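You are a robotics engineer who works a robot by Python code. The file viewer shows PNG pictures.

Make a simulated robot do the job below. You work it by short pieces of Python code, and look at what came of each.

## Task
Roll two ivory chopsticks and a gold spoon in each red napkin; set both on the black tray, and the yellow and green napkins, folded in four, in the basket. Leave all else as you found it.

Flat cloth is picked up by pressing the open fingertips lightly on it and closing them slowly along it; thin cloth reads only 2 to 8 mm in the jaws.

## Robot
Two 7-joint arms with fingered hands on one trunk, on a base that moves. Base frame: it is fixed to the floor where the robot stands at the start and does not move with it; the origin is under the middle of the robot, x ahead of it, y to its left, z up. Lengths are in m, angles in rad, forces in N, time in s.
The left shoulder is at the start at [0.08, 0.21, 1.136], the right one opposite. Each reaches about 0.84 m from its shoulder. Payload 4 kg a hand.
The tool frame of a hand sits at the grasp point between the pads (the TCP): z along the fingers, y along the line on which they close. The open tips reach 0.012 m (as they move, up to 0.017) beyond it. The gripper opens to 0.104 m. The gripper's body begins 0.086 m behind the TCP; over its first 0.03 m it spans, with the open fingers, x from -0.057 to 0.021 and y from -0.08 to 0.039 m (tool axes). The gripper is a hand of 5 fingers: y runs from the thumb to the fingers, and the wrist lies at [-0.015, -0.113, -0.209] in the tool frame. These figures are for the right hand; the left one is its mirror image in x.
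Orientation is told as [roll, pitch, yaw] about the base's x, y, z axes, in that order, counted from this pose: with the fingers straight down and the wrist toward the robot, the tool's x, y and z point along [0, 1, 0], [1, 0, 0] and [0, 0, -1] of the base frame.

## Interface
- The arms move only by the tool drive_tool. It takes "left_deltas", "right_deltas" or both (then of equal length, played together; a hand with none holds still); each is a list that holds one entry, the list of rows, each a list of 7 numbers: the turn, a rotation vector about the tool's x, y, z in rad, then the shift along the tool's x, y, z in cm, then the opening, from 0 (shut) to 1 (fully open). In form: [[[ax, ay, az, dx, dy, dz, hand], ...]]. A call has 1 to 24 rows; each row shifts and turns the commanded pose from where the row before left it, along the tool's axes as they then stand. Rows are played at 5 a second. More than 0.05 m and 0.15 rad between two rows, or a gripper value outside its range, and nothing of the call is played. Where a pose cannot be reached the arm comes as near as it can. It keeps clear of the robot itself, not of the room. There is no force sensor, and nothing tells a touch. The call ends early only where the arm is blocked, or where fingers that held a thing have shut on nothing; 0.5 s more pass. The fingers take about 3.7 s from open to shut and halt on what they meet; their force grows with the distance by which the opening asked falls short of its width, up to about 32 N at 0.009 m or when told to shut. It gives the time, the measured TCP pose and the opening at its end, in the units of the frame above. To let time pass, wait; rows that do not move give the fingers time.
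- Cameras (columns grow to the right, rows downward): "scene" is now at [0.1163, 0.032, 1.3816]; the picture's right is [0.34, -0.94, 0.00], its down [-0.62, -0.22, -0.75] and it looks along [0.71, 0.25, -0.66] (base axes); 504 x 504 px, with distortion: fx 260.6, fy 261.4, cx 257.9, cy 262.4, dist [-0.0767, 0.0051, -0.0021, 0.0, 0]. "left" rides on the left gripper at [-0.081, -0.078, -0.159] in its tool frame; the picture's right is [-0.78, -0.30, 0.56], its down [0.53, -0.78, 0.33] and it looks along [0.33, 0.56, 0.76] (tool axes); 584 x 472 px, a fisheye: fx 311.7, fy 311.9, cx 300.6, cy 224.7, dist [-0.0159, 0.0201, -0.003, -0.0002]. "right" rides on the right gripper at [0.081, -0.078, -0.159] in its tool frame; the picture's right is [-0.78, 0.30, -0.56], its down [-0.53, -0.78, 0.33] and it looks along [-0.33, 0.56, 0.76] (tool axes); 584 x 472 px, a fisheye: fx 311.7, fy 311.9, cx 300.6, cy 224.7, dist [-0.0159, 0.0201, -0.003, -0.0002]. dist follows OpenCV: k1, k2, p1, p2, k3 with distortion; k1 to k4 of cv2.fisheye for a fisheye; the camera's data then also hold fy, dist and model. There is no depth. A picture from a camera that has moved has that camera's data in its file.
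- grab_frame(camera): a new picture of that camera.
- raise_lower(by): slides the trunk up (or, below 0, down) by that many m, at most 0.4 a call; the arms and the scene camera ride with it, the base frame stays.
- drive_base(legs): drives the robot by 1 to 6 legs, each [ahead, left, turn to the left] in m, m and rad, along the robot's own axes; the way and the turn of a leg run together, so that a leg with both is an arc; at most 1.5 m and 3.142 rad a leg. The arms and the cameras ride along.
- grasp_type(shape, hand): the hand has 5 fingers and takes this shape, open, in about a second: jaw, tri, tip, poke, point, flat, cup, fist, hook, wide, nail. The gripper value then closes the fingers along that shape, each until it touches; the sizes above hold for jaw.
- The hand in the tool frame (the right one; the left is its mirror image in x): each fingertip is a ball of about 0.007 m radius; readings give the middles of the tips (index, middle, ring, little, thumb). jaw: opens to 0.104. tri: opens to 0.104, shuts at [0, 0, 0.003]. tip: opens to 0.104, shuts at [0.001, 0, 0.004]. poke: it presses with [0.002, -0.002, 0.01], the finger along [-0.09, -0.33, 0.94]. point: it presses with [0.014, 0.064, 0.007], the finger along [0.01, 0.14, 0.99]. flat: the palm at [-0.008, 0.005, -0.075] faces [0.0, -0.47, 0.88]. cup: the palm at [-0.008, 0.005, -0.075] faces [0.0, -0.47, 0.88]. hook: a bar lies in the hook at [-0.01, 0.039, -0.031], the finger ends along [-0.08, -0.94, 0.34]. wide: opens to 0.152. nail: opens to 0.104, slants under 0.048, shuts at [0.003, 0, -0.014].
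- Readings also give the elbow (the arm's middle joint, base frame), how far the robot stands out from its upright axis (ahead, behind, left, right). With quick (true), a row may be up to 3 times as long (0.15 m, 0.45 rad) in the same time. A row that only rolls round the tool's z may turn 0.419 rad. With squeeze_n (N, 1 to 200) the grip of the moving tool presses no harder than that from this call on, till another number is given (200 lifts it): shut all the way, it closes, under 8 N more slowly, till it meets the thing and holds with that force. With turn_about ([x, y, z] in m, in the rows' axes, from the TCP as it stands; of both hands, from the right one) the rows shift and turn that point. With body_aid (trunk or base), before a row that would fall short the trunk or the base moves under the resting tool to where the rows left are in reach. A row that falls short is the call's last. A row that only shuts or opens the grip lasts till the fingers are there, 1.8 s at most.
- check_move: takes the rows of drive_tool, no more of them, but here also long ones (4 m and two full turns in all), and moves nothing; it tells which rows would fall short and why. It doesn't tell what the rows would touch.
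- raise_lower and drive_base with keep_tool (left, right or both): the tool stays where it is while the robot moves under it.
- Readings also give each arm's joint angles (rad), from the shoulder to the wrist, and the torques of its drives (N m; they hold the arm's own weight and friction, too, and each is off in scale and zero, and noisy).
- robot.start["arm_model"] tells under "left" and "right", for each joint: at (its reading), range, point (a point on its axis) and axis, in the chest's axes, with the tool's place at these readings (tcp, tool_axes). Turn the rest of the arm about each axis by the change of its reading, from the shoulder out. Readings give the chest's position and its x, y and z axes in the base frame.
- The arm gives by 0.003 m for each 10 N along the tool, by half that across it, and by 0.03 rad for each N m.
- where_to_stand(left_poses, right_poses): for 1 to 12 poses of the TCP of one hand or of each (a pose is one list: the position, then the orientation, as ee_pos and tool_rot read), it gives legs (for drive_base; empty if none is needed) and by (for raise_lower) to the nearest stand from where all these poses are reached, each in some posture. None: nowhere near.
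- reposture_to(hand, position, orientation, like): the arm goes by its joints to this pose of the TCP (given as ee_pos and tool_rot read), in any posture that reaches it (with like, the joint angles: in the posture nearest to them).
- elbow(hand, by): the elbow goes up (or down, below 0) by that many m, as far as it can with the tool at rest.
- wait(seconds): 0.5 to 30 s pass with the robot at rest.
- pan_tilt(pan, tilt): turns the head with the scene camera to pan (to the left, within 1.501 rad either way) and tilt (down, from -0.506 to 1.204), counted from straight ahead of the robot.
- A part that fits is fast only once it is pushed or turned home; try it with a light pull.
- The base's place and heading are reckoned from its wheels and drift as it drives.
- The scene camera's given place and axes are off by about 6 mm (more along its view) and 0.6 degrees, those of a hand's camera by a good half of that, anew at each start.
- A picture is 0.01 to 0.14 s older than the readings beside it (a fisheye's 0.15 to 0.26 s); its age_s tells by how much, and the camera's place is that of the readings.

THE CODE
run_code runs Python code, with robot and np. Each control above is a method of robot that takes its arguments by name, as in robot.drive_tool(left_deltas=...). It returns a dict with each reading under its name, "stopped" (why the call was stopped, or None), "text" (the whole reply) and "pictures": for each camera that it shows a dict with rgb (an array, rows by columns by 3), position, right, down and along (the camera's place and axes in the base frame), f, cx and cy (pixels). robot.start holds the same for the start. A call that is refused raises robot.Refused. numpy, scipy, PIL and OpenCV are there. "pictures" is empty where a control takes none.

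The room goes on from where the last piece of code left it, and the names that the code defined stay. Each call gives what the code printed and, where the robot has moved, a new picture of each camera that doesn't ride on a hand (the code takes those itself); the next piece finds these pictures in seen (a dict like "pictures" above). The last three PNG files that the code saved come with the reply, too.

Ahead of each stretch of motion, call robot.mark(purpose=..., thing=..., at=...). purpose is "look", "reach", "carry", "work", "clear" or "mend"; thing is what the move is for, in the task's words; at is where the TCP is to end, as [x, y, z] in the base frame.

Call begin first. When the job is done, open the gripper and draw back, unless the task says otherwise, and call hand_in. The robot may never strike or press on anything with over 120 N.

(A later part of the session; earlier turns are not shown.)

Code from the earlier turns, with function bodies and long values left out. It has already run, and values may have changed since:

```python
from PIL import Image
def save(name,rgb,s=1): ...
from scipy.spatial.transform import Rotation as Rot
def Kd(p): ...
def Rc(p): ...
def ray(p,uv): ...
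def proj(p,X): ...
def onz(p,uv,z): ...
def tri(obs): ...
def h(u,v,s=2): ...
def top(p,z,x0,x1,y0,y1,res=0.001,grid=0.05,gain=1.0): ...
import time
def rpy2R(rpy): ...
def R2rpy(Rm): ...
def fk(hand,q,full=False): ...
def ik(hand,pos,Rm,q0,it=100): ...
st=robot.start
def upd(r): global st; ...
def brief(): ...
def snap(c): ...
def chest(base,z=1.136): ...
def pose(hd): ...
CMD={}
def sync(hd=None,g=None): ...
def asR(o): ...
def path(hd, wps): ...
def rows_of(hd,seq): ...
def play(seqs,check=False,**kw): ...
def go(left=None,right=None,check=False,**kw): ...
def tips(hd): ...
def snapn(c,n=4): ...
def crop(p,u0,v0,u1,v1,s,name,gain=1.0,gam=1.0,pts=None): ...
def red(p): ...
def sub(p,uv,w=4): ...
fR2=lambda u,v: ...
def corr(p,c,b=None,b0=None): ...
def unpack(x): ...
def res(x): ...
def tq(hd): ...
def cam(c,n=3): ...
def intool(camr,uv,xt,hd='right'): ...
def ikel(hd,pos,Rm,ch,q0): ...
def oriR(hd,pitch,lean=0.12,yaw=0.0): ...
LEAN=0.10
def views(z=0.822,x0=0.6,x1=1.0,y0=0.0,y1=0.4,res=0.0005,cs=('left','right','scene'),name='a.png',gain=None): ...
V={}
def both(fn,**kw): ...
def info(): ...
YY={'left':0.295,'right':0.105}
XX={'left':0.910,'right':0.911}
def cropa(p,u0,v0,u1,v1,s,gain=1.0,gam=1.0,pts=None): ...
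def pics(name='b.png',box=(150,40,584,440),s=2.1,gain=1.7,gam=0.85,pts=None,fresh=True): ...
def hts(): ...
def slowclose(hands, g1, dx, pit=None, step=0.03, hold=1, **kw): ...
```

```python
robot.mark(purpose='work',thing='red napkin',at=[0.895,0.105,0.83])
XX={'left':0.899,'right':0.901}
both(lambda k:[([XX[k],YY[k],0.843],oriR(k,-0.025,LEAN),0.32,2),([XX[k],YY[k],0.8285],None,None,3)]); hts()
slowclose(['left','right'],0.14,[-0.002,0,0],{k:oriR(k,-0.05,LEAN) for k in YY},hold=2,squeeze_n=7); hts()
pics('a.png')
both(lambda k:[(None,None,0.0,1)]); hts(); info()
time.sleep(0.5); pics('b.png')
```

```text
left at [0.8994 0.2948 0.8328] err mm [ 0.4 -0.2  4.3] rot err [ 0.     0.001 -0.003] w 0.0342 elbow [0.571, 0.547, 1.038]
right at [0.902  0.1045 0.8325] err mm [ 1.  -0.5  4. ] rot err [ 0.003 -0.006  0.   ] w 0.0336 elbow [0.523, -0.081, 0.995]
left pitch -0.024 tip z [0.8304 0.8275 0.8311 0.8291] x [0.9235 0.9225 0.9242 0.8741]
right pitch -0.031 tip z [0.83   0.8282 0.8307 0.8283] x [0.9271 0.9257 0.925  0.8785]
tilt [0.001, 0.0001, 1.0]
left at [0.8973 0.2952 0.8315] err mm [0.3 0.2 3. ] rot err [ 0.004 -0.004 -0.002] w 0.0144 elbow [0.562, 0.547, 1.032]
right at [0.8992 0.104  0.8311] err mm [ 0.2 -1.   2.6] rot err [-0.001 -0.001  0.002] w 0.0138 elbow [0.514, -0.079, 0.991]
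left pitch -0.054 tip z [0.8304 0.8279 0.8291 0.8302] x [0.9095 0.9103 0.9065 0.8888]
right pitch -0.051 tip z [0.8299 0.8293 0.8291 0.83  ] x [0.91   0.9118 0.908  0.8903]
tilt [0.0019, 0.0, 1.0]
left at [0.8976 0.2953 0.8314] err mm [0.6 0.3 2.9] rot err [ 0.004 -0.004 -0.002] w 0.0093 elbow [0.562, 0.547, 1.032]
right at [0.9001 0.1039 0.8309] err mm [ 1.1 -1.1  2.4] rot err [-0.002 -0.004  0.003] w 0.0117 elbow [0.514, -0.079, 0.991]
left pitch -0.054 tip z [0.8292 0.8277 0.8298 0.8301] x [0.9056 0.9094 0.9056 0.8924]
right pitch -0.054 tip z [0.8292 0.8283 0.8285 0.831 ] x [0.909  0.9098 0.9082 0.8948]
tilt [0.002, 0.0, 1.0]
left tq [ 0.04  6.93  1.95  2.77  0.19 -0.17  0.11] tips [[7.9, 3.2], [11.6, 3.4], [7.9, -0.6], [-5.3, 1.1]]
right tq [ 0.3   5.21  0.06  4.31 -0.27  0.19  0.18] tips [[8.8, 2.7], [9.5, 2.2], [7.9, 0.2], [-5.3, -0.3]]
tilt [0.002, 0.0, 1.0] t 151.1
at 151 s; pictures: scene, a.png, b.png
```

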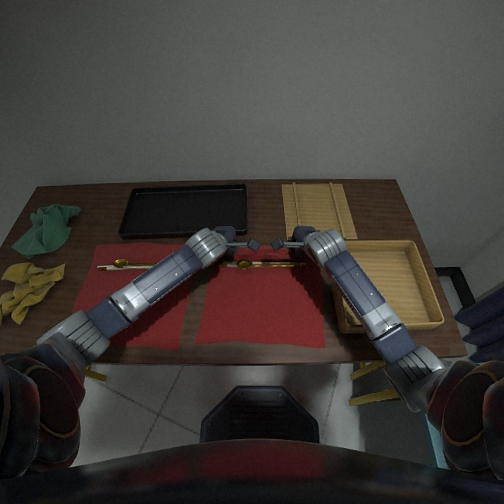

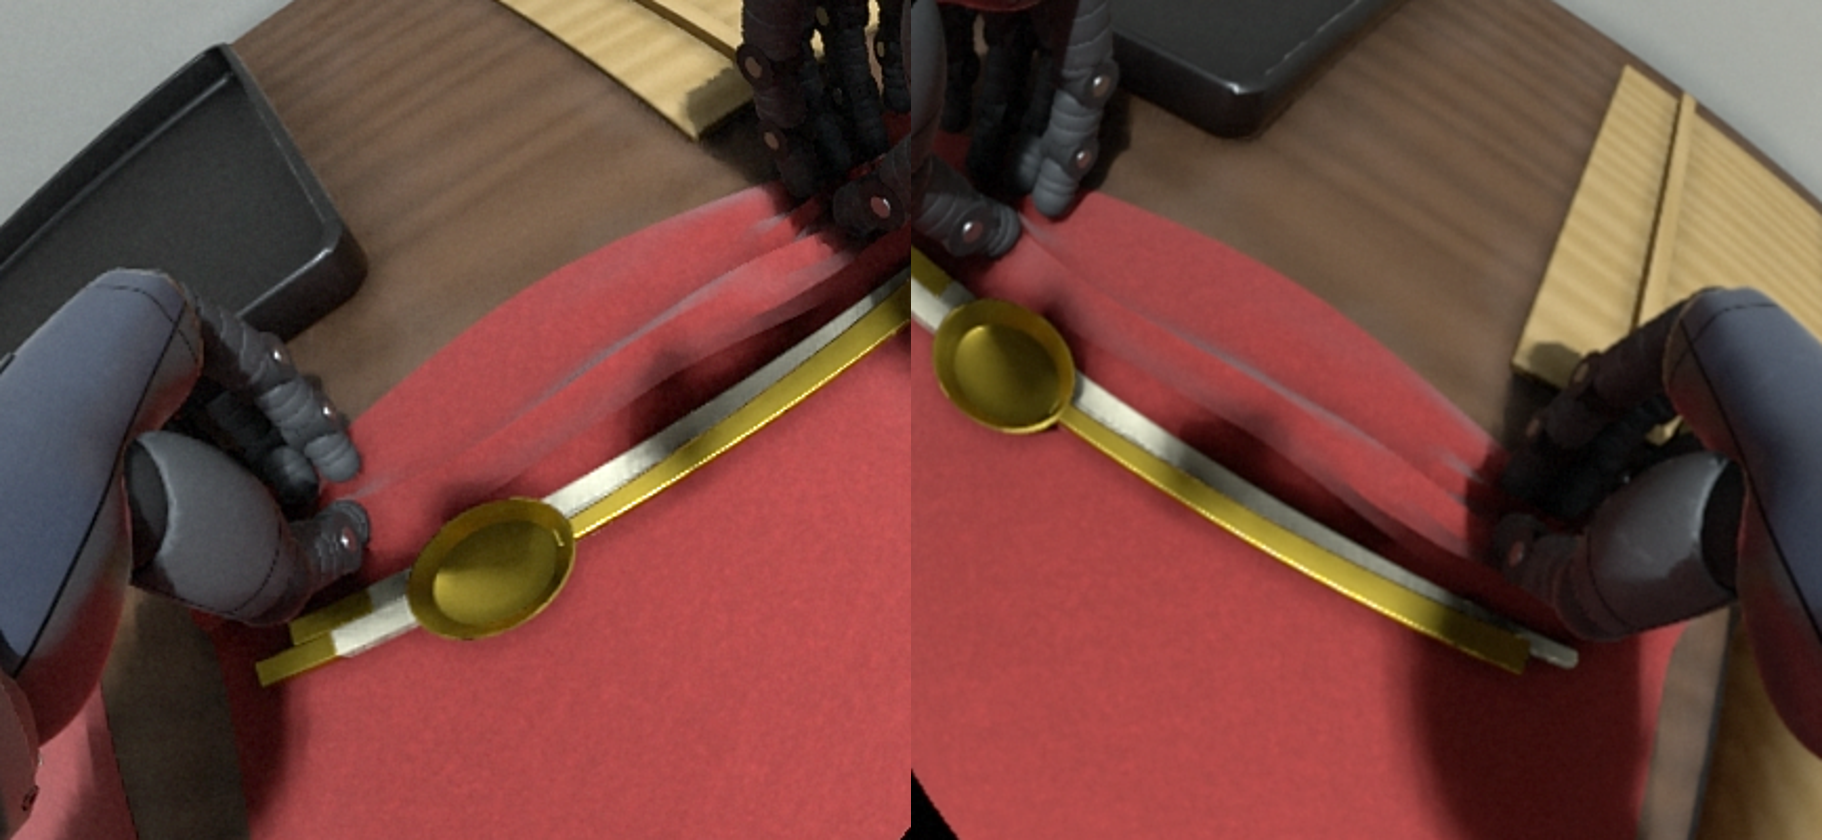

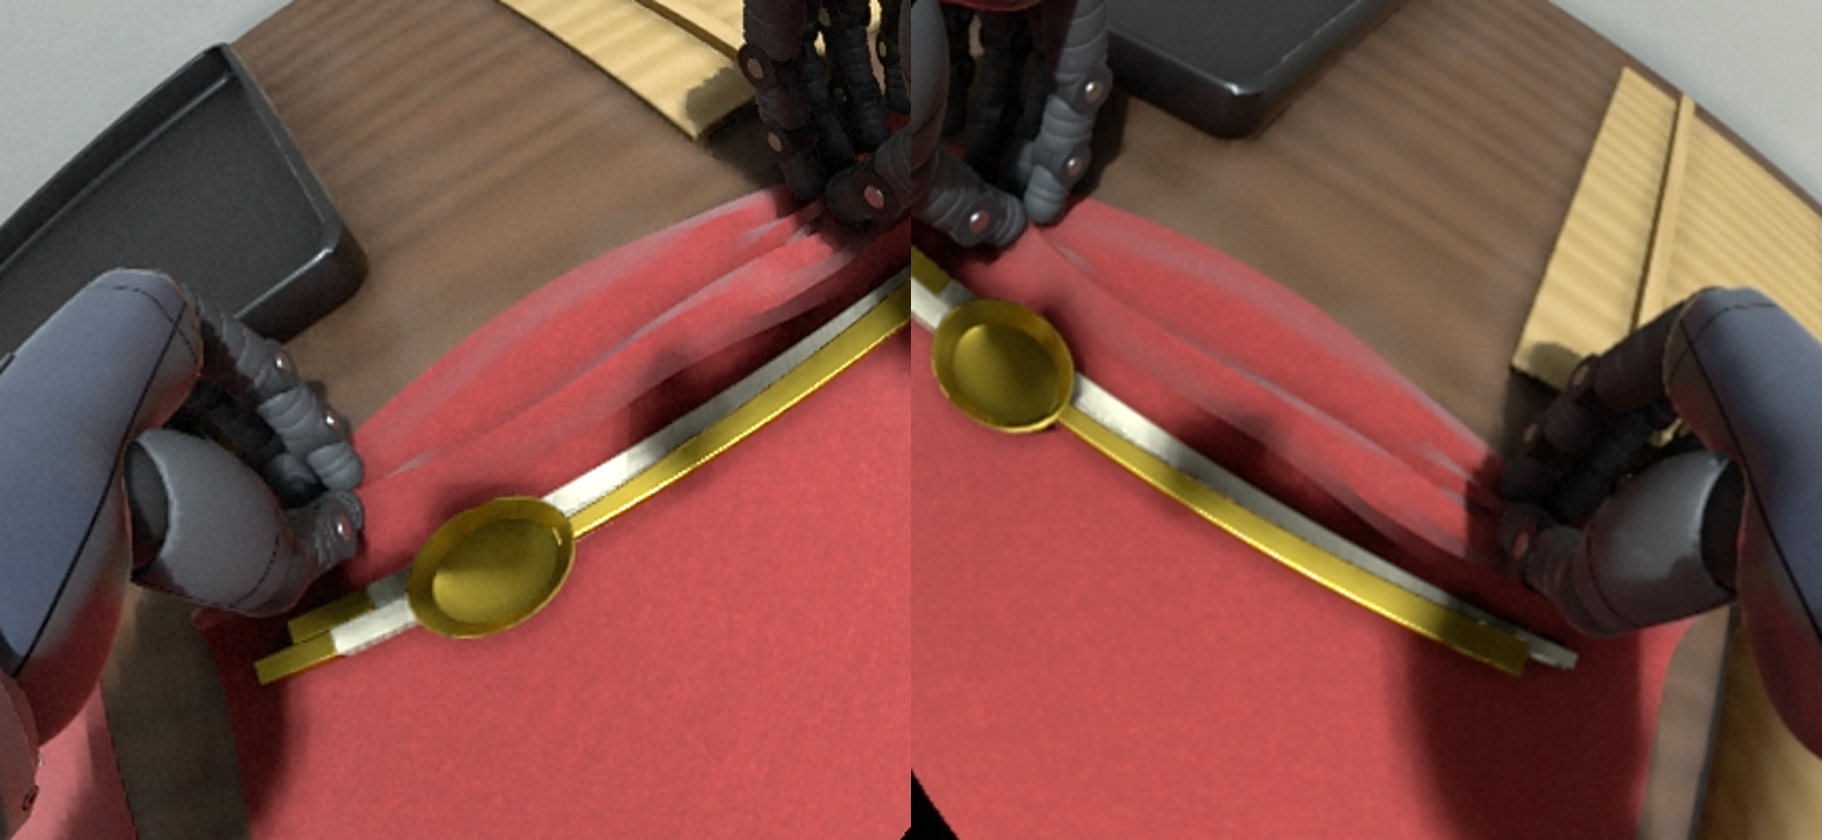

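```python
both(lambda k:[(None,None,0.0,1)],squeeze_n=12); info()
both(lambda k:[([0.892,YY[k],0.865],None,None,5)]); info()
pics('b.png')
```

```text
left at [0.8972 0.2953 0.8315] err mm [0.2 0.3 3. ] rot err [ 0.004 -0.004 -0.002] w 0.0072 elbow [0.562, 0.547, 1.032]
right at [0.8993 0.104  0.831 ] err mm [ 0.3 -1.   2.5] rot err [-0.002 -0.004  0.003] w 0.0075 elbow [0.514, -0.078, 0.991]
left tq [-0.18  7.7   2.18  2.65  0.28 -0.2   0.08] tips [[7.9, 3.2], [9.1, 2.8], [5.5, -0.8], [-0.2, 0.2]]
right tq [ 0.11  5.94  0.32  4.13 -0.24  0.41  0.2 ] tips [[8.8, 2.7], [8.3, 2.0], [6.7, 0.4], [-2.8, 0.0]]
tilt [0.0018, 0.0, 1.0] t 152.0
STOPPED stopped in row 5 (left hand): the held thing left the tool; the commanded pose is now the measured one
clock: 153.8
left_ee_pos: [0.8912, 0.2948, 0.8653]
left_tool_rot: [-0.098, -0.049, -0.002]
left_width: 0.0
left_shape: jaw
left_fingertips: [[-0.0059, 0.0067, 0.0041], [0.0104, 0.0055, 0.0041], [0.0263, 0.0042, -0.0003], [0.0429, 0.0053, -0.0113], [-0.0003, -0.0033, 0.0017]]
left_joint angles: [0.648, 0.703, -1.442, 1.529, 0.225, -1.087, 0.93]
left_joint torques: [-0.13, 9.97, 3.98, 3.81, -0.38, 0.54, 0.11]
left_elbow: [0.565, 0.552, 1.036]
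right_ee_pos: [0.8921, 0.104, 0.8658]
right_tool_rot: [0.099, -0.049, 0.002]
right_width: 0.0051
right_shape: jaw
right_fingertips: [[0.0056, 0.0094, 0.003
left tq [-0.13  9.97  3.98  3.81 -0.38  0.54  0.11] tips [[6.7, 4.1], [5.5, 4.1], [4.2, -0.3], [-3.3, 1.7]]
right tq [-0.12  7.32  0.95  5.19 -0.41  0.98  0.22] tips [[9.4, 3.8], [7.3, 2.5], [5.7, 0.2], [-3.0, 1.2]]
tilt [0.0025, 0.0001, 1.0] t 153.8
at 154 s; pictures: scene, b.png
```

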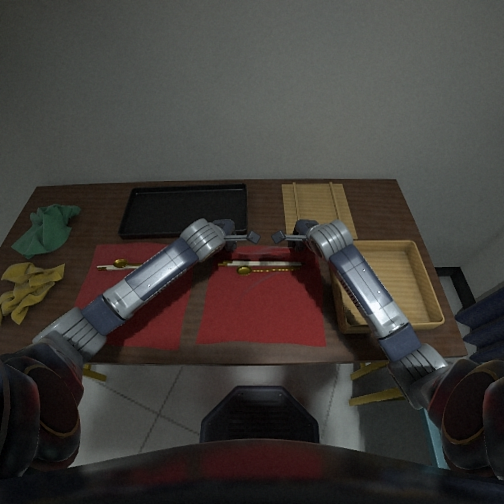

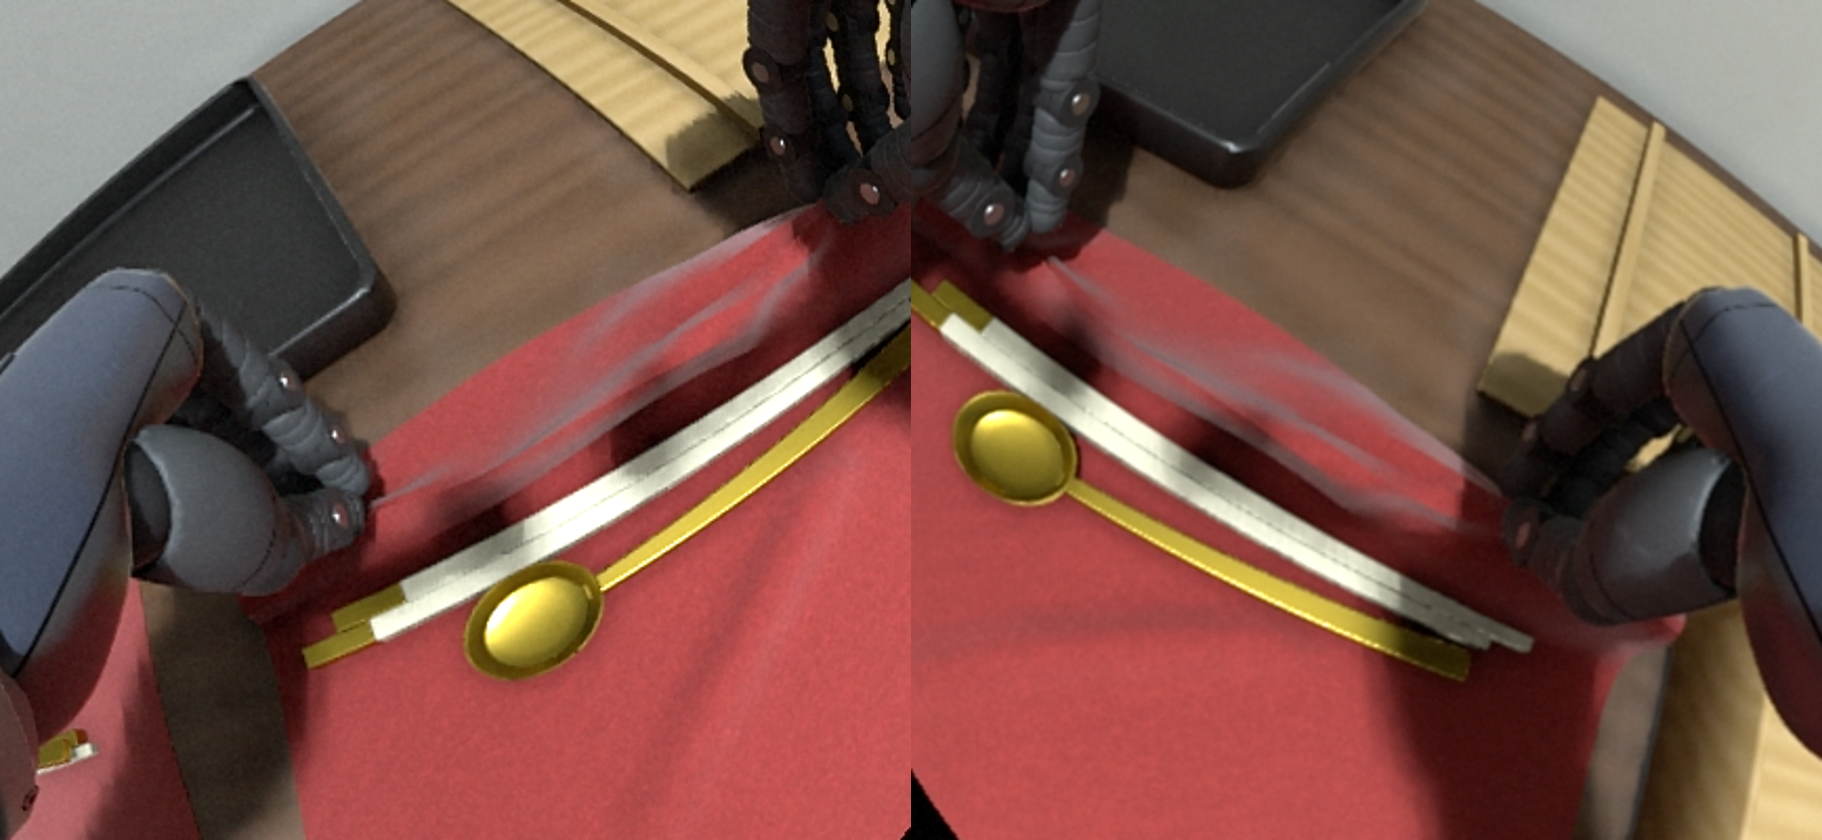

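```python
views(z=0.819,x0=0.78,cs=('left','right'))
a=cropa(V['right'],0,80,200,260,5,2.2,0.75); b=cropa(V['left'],180,200,380,380,5,2.2,0.75)
Image.fromarray(np.hstack([b,a])).save('b.png'); hts(); print(CMD['left'][2],CMD['right'][2])
```

```text
left pitch -0.049 tip z [0.8621 0.8605 0.8632 0.8635] x [0.8981 0.897  0.8956 0.888 ]
right pitch -0.049 tip z [0.863  0.8626 0.8632 0.8645] x [0.9016 0.8996 0.898  0.8892]
tilt [0.0025, 0.0001, 1.0]
0.0 0.0
at 154 s; pictures: a.png, b.png
```

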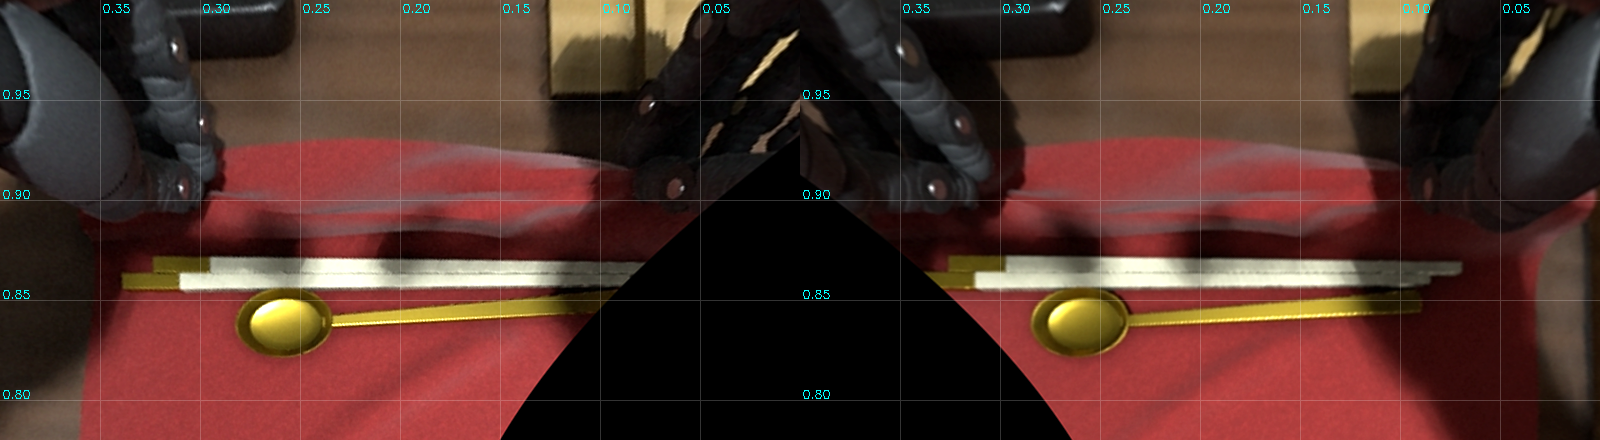

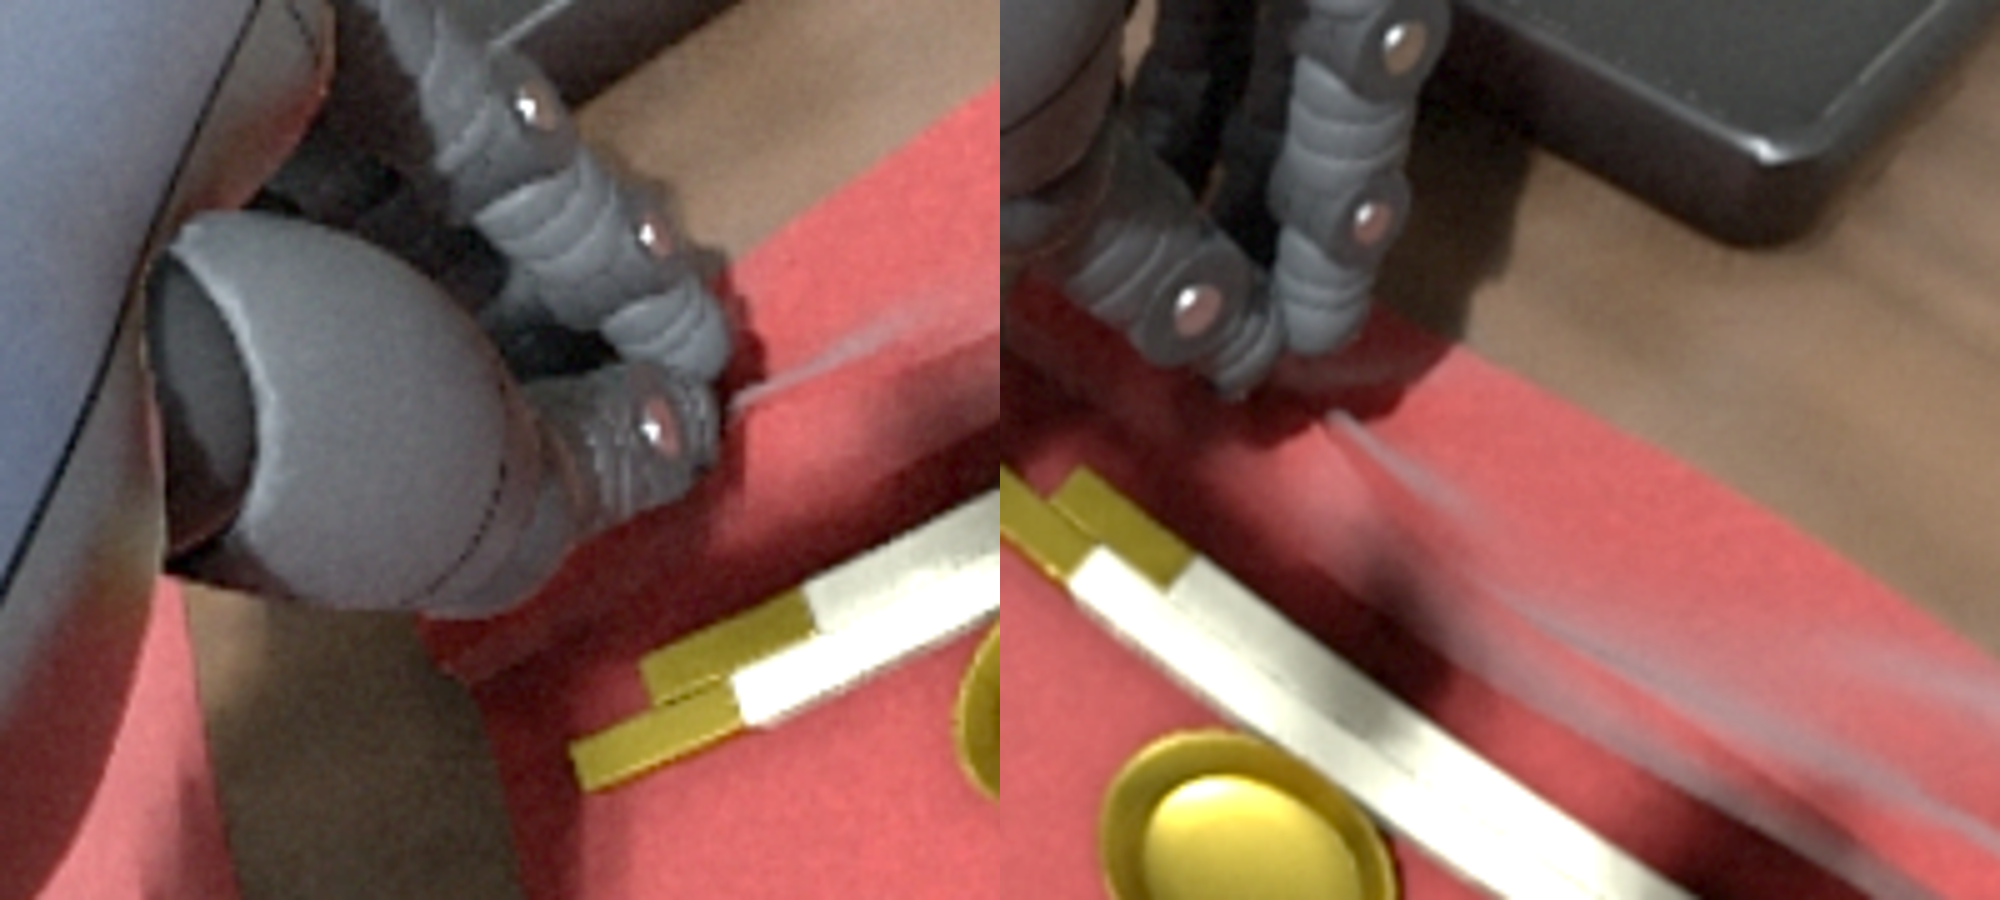

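```python
robot.mark(purpose='mend',thing='red napkin',at=[0.888,0.30,0.83])
YY['left']=0.302
go(left=[([0.898,YY['left'],0.85],oriR('left',0.01,LEAN),0.28,4),([0.899,YY['left'],0.843],None,None,2),([0.899,YY['left'],0.8285],None,None,3)],squeeze_n=7); hts()
pics('a.png')
slowclose(['left'],0.13,[-0.009,0,0],{'left':oriR('left',0.0,LEAN)},hold=2); hts()
go(left=[([0.887,YY['left'],0.8285],None,0.0,1),(None,None,None,1)]); hts(); info()
time.sleep(0.5); pics('b.png')
a=cropa(V['right'],0,80,200,260,5,2.2,0.75); b=cropa(V['left'],180,200,380,380,5,2.2,0.75)
Image.fromarray(np.hstack([b,a])).save('c.png')
```

```text
left at [0.8997 0.3024 0.8323] err mm [0.7 0.4 3.8] rot err [ 0.004 -0.008 -0.002] w 0.0312 elbow [0.568, 0.547, 1.036]
left pitch 0.002 tip z [0.8295 0.828  0.8294 0.829 ] x [0.9217 0.9205 0.9219 0.8777]
right pitch -0.049 tip z [0.8629 0.8625 0.8631 0.8644] x [0.9012 0.8992 0.8976 0.8888]
tilt [0.0018, -0.0001, 1.0]
left at [0.8916 0.3022 0.8315] err mm [1.6 0.2 3. ] rot err [ 0.004 -0.005 -0.003] w 0.0126 elbow [0.56, 0.548, 1.031]
left pitch -0.005 tip z [0.8286 0.8289 0.829  0.8295] x [0.9023 0.9044 0.9011 0.8826]
right pitch -0.049 tip z [0.8629 0.8625 0.8631 0.8644] x [0.9015 0.8995 0.8979 0.8891]
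tilt [0.0022, 0.0, 1.0]
left at [0.8885 0.3019 0.8315] err mm [ 1.5 -0.1  3. ] rot err [ 0.004 -0.005 -0.003] w 0.0099 elbow [0.557, 0.548, 1.03]
left pitch -0.005 tip z [0.8287 0.8284 0.829  0.83  ] x [0.8991 0.8989 0.897  0.8838]
right pitch -0.049 tip z [0.863  0.8626 0.8632 0.8645] x [0.9015 0.8995 0.8979 0.8891]
tilt [0.0022, 0.0, 1.0]
left tq [-0.27  8.25  2.63  3.06  0.25 -0.16  0.07] tips [[10.6, 3.4], [10.4, 2.2], [8.4, -0.1], [-4.7, 1.5]]
right tq [ 0.22  7.12  0.9   5.3  -0.46  0.97  0.23] tips [[9.4, 3.8], [7.3, 2.5], [5.7, 0.2], [-3.0, 1.2]]
tilt [0.0022, 0.0, 1.0] t 159.7
at 160 s; pictures: scene, a.png, b.png, c.png
```

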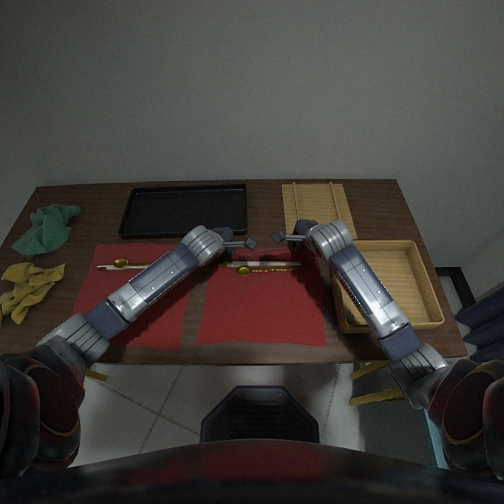

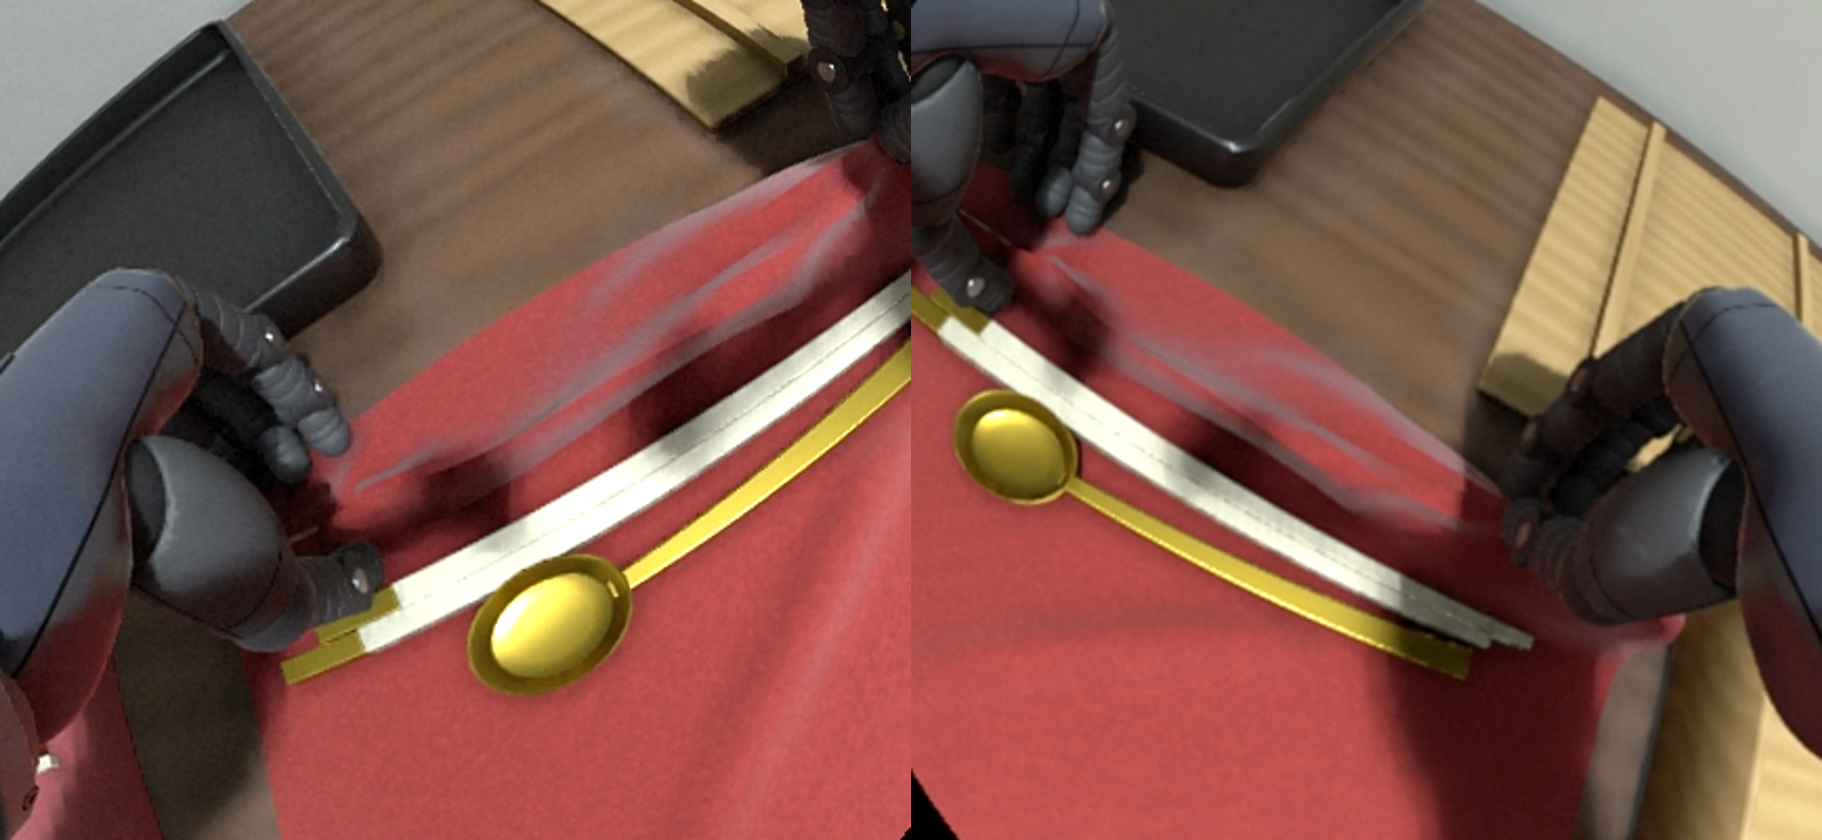

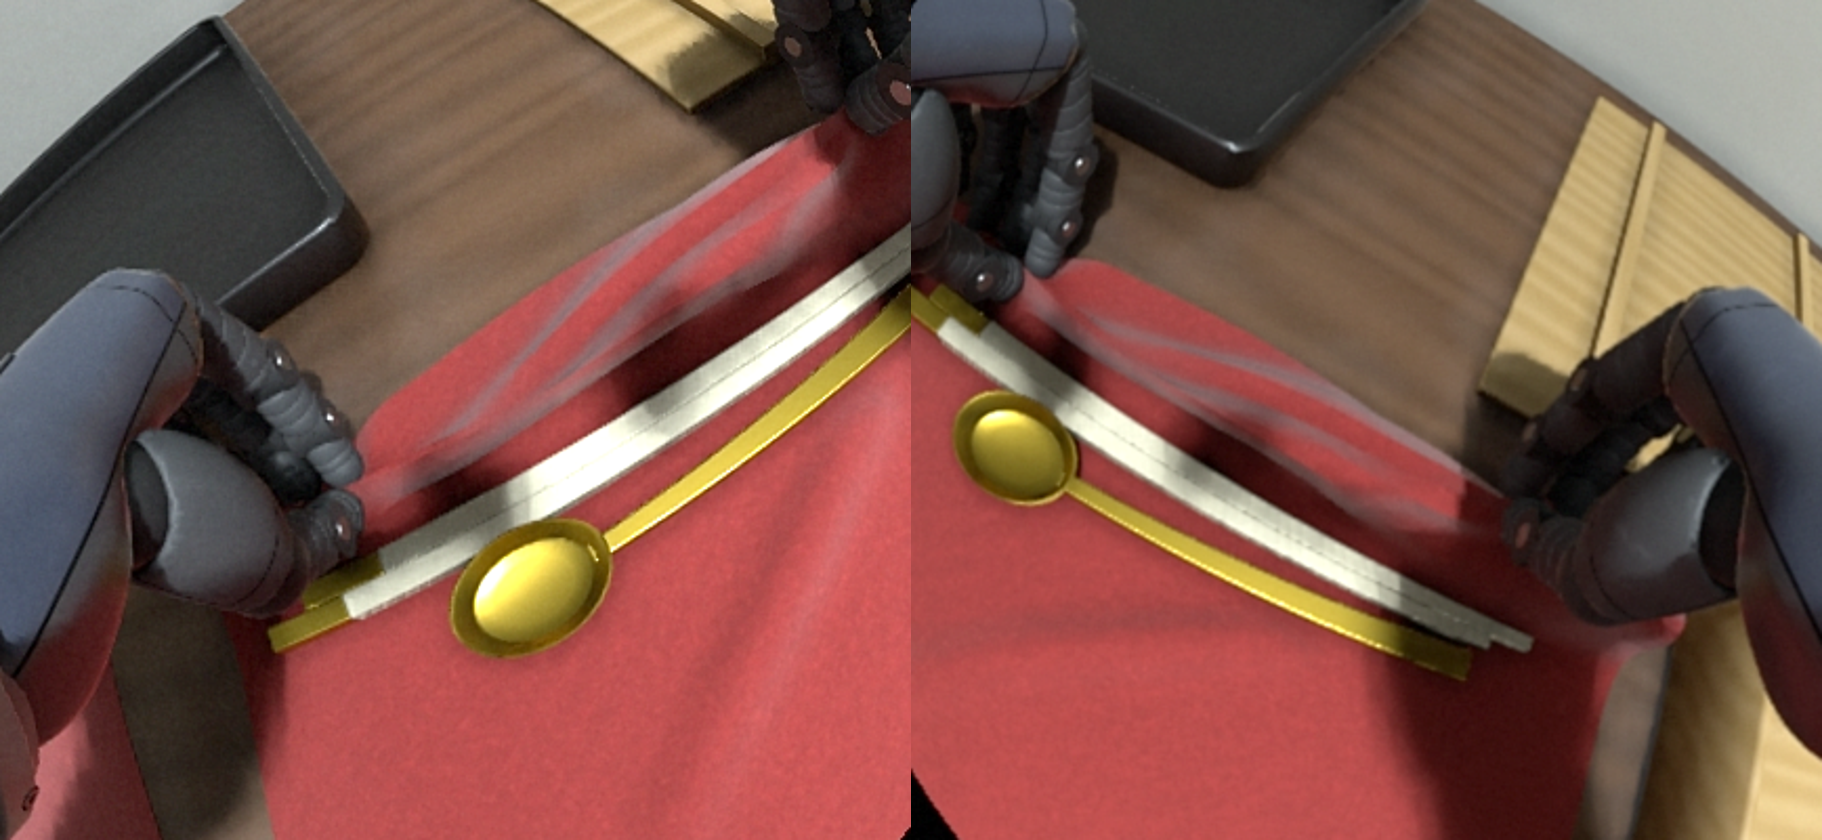

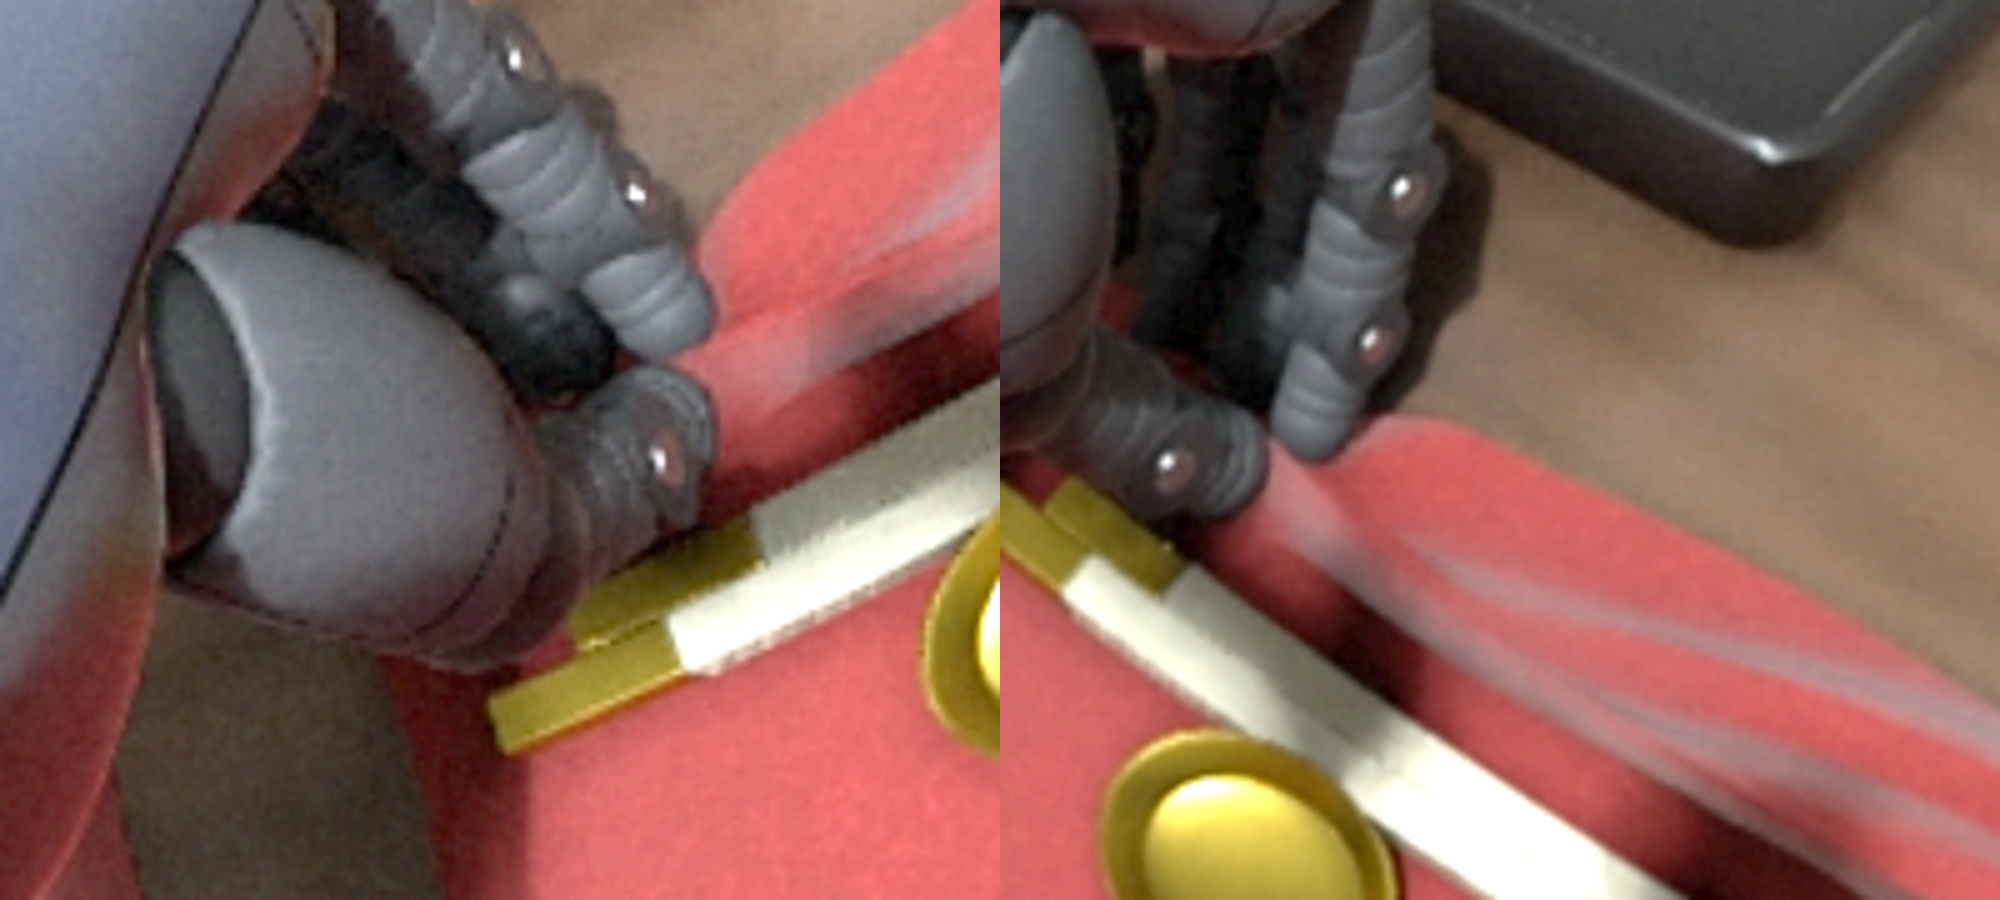

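```python
robot.mark(purpose='work',thing='red napkin',at=[0.885,0.30,0.865])
go(left=[([0.886,YY['left'],0.862],None,None,5)]); hts(); info()
pics('b.png')
a=cropa(V['right'],0,80,200,260,5,2.2,0.75); b=cropa(V['left'],180,200,380,380,5,2.2,0.75)
Image.fromarray(np.hstack([b,a])).save('c.png')
```

```text
left at [0.8861 0.302  0.8621] err mm [0.1 0.  0.1] rot err [ 0.004 -0.    -0.002] w 0.0087 elbow [0.566, 0.555, 1.039]
left pitch 0.0 tip z [0.8601 0.8584 0.8593 0.8606] x [0.8955 0.8964 0.8938 0.8814]
right pitch -0.049 tip z [0.8627 0.8623 0.8629 0.8642] x [0.9015 0.8995 0.8979 0.8891]
tilt [0.0025, 0.0001, 1.0]
left tq [-0.19 10.68  4.2   4.29 -0.32  0.47  0.13] tips [[9.4, 2.6], [10.3, 2.7], [7.6, 0.3], [-4.7, 1.5]]
right tq [-0.04  7.56  0.95  5.6  -0.37  0.84  0.25] tips [[9.4, 3.8], [7.3, 2.5], [5.7, 0.2], [-3.0, 1.2]]
tilt [0.0025, 0.0001, 1.0] t 161.3
at 163 s; pictures: scene, b.png, c.png
```

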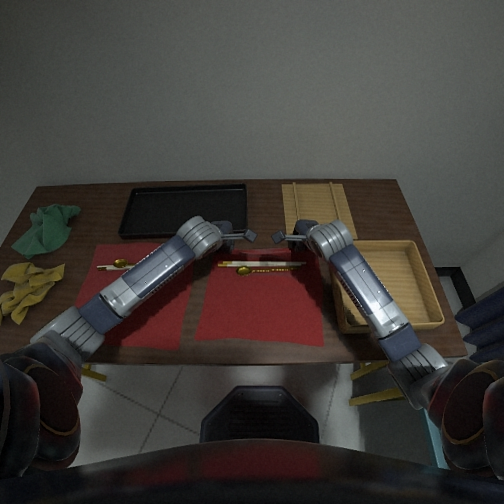

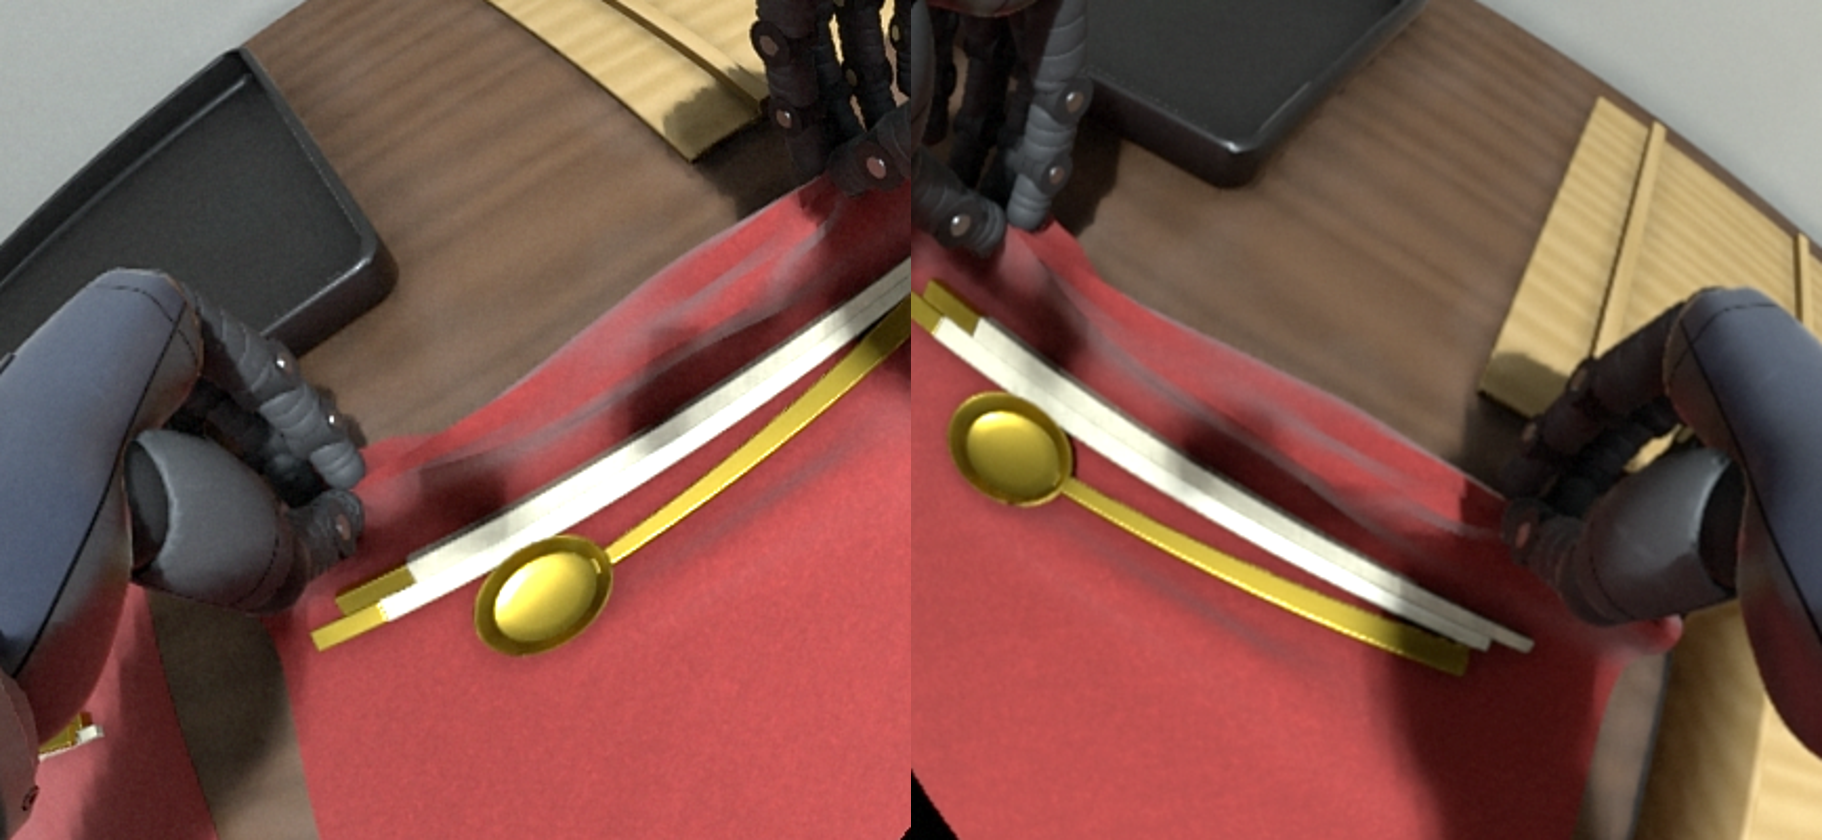

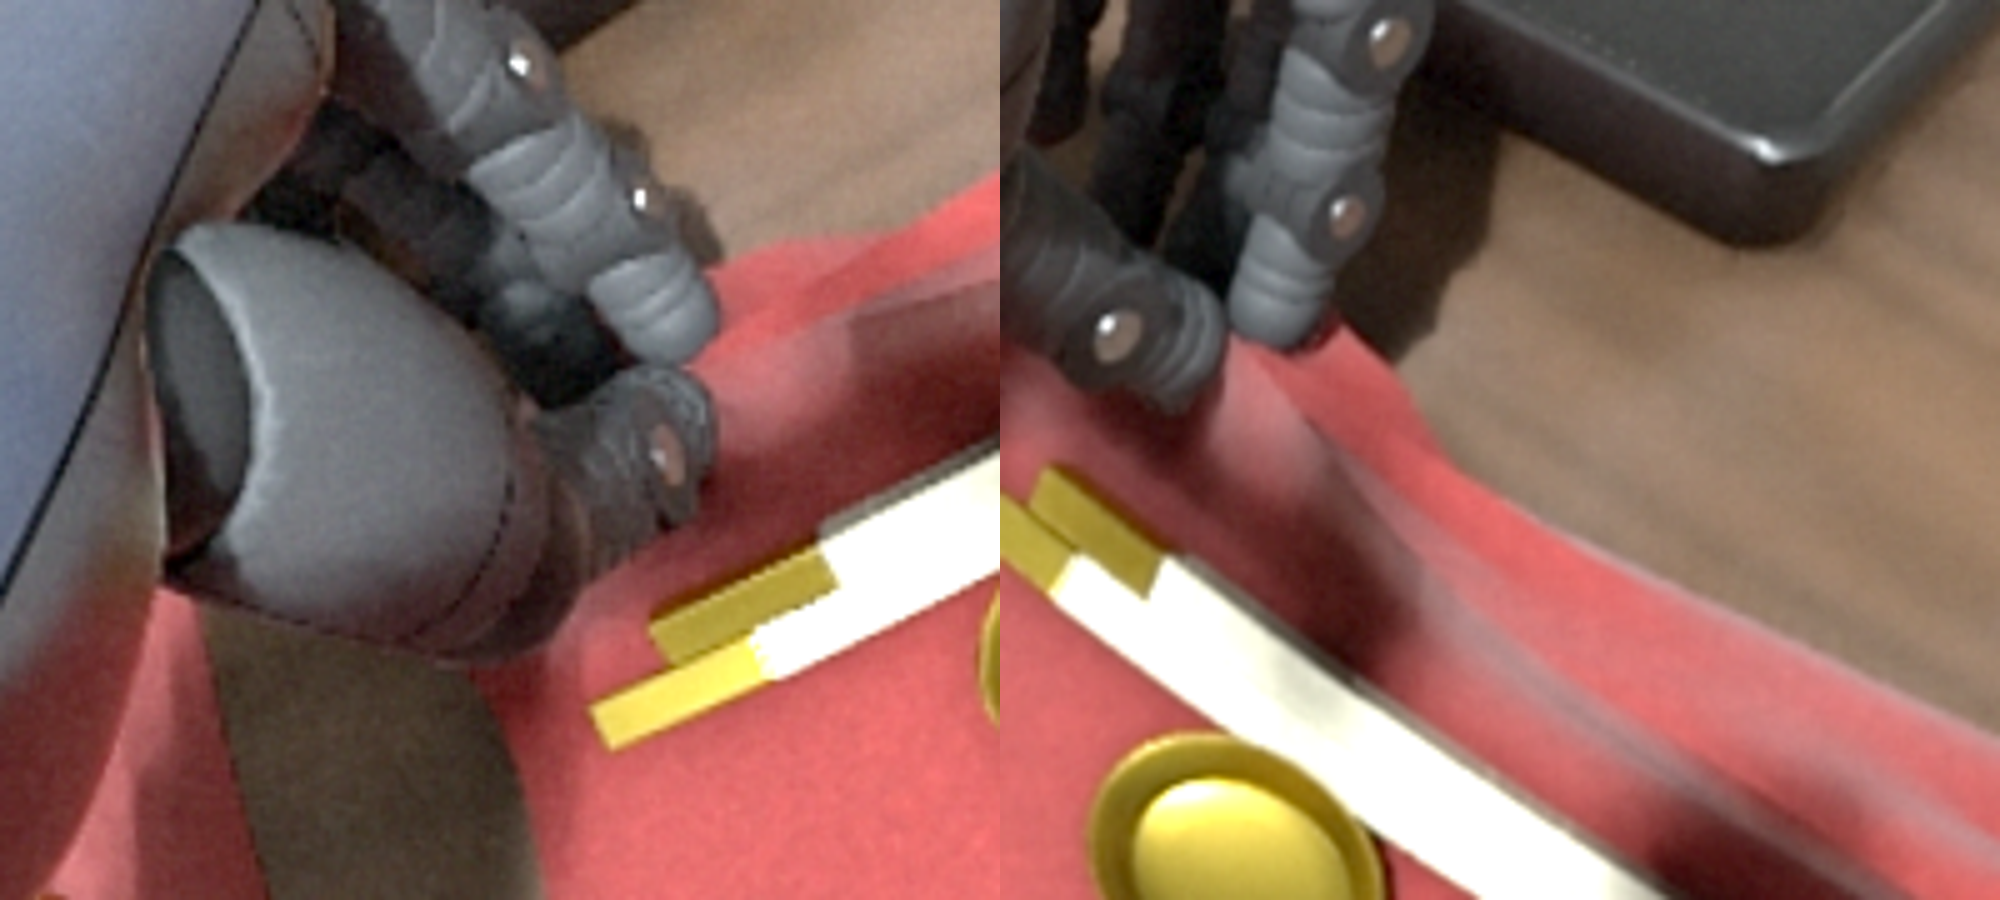

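```python
robot.mark(purpose='work',thing='red napkin',at=[0.81,0.105,0.84])
both(lambda k:[([0.866,YY[k],0.878],oriR(k,-0.12,LEAN),None,4),([0.842,YY[k],0.878],oriR(k,-0.2,LEAN),None,4)]); hts()
pics('b.png')
```

```text
left at [0.8424 0.3019 0.8782] err mm [ 0.4 -0.1  0.2] rot err [ 0.002  0.005 -0.002] w 0.0087 elbow [0.489, 0.556, 1.007]
right at [0.8423 0.1047 0.8779] err mm [ 0.3 -0.3 -0.1] rot err [ 0.003 -0.003  0.003] w 0.0051 elbow [0.413, -0.014, 0.967]
left pitch -0.195 tip z [0.8781 0.8766 0.8769 0.8758] x [0.852  0.8532 0.8505 0.8381]
right pitch -0.203 tip z [0.8767 0.8758 0.8761 0.8761] x [0.8521 0.8502 0.8485 0.8396]
tilt [0.002, 0.0003, 1.0]
at 165 s; pictures: scene, b.png
```

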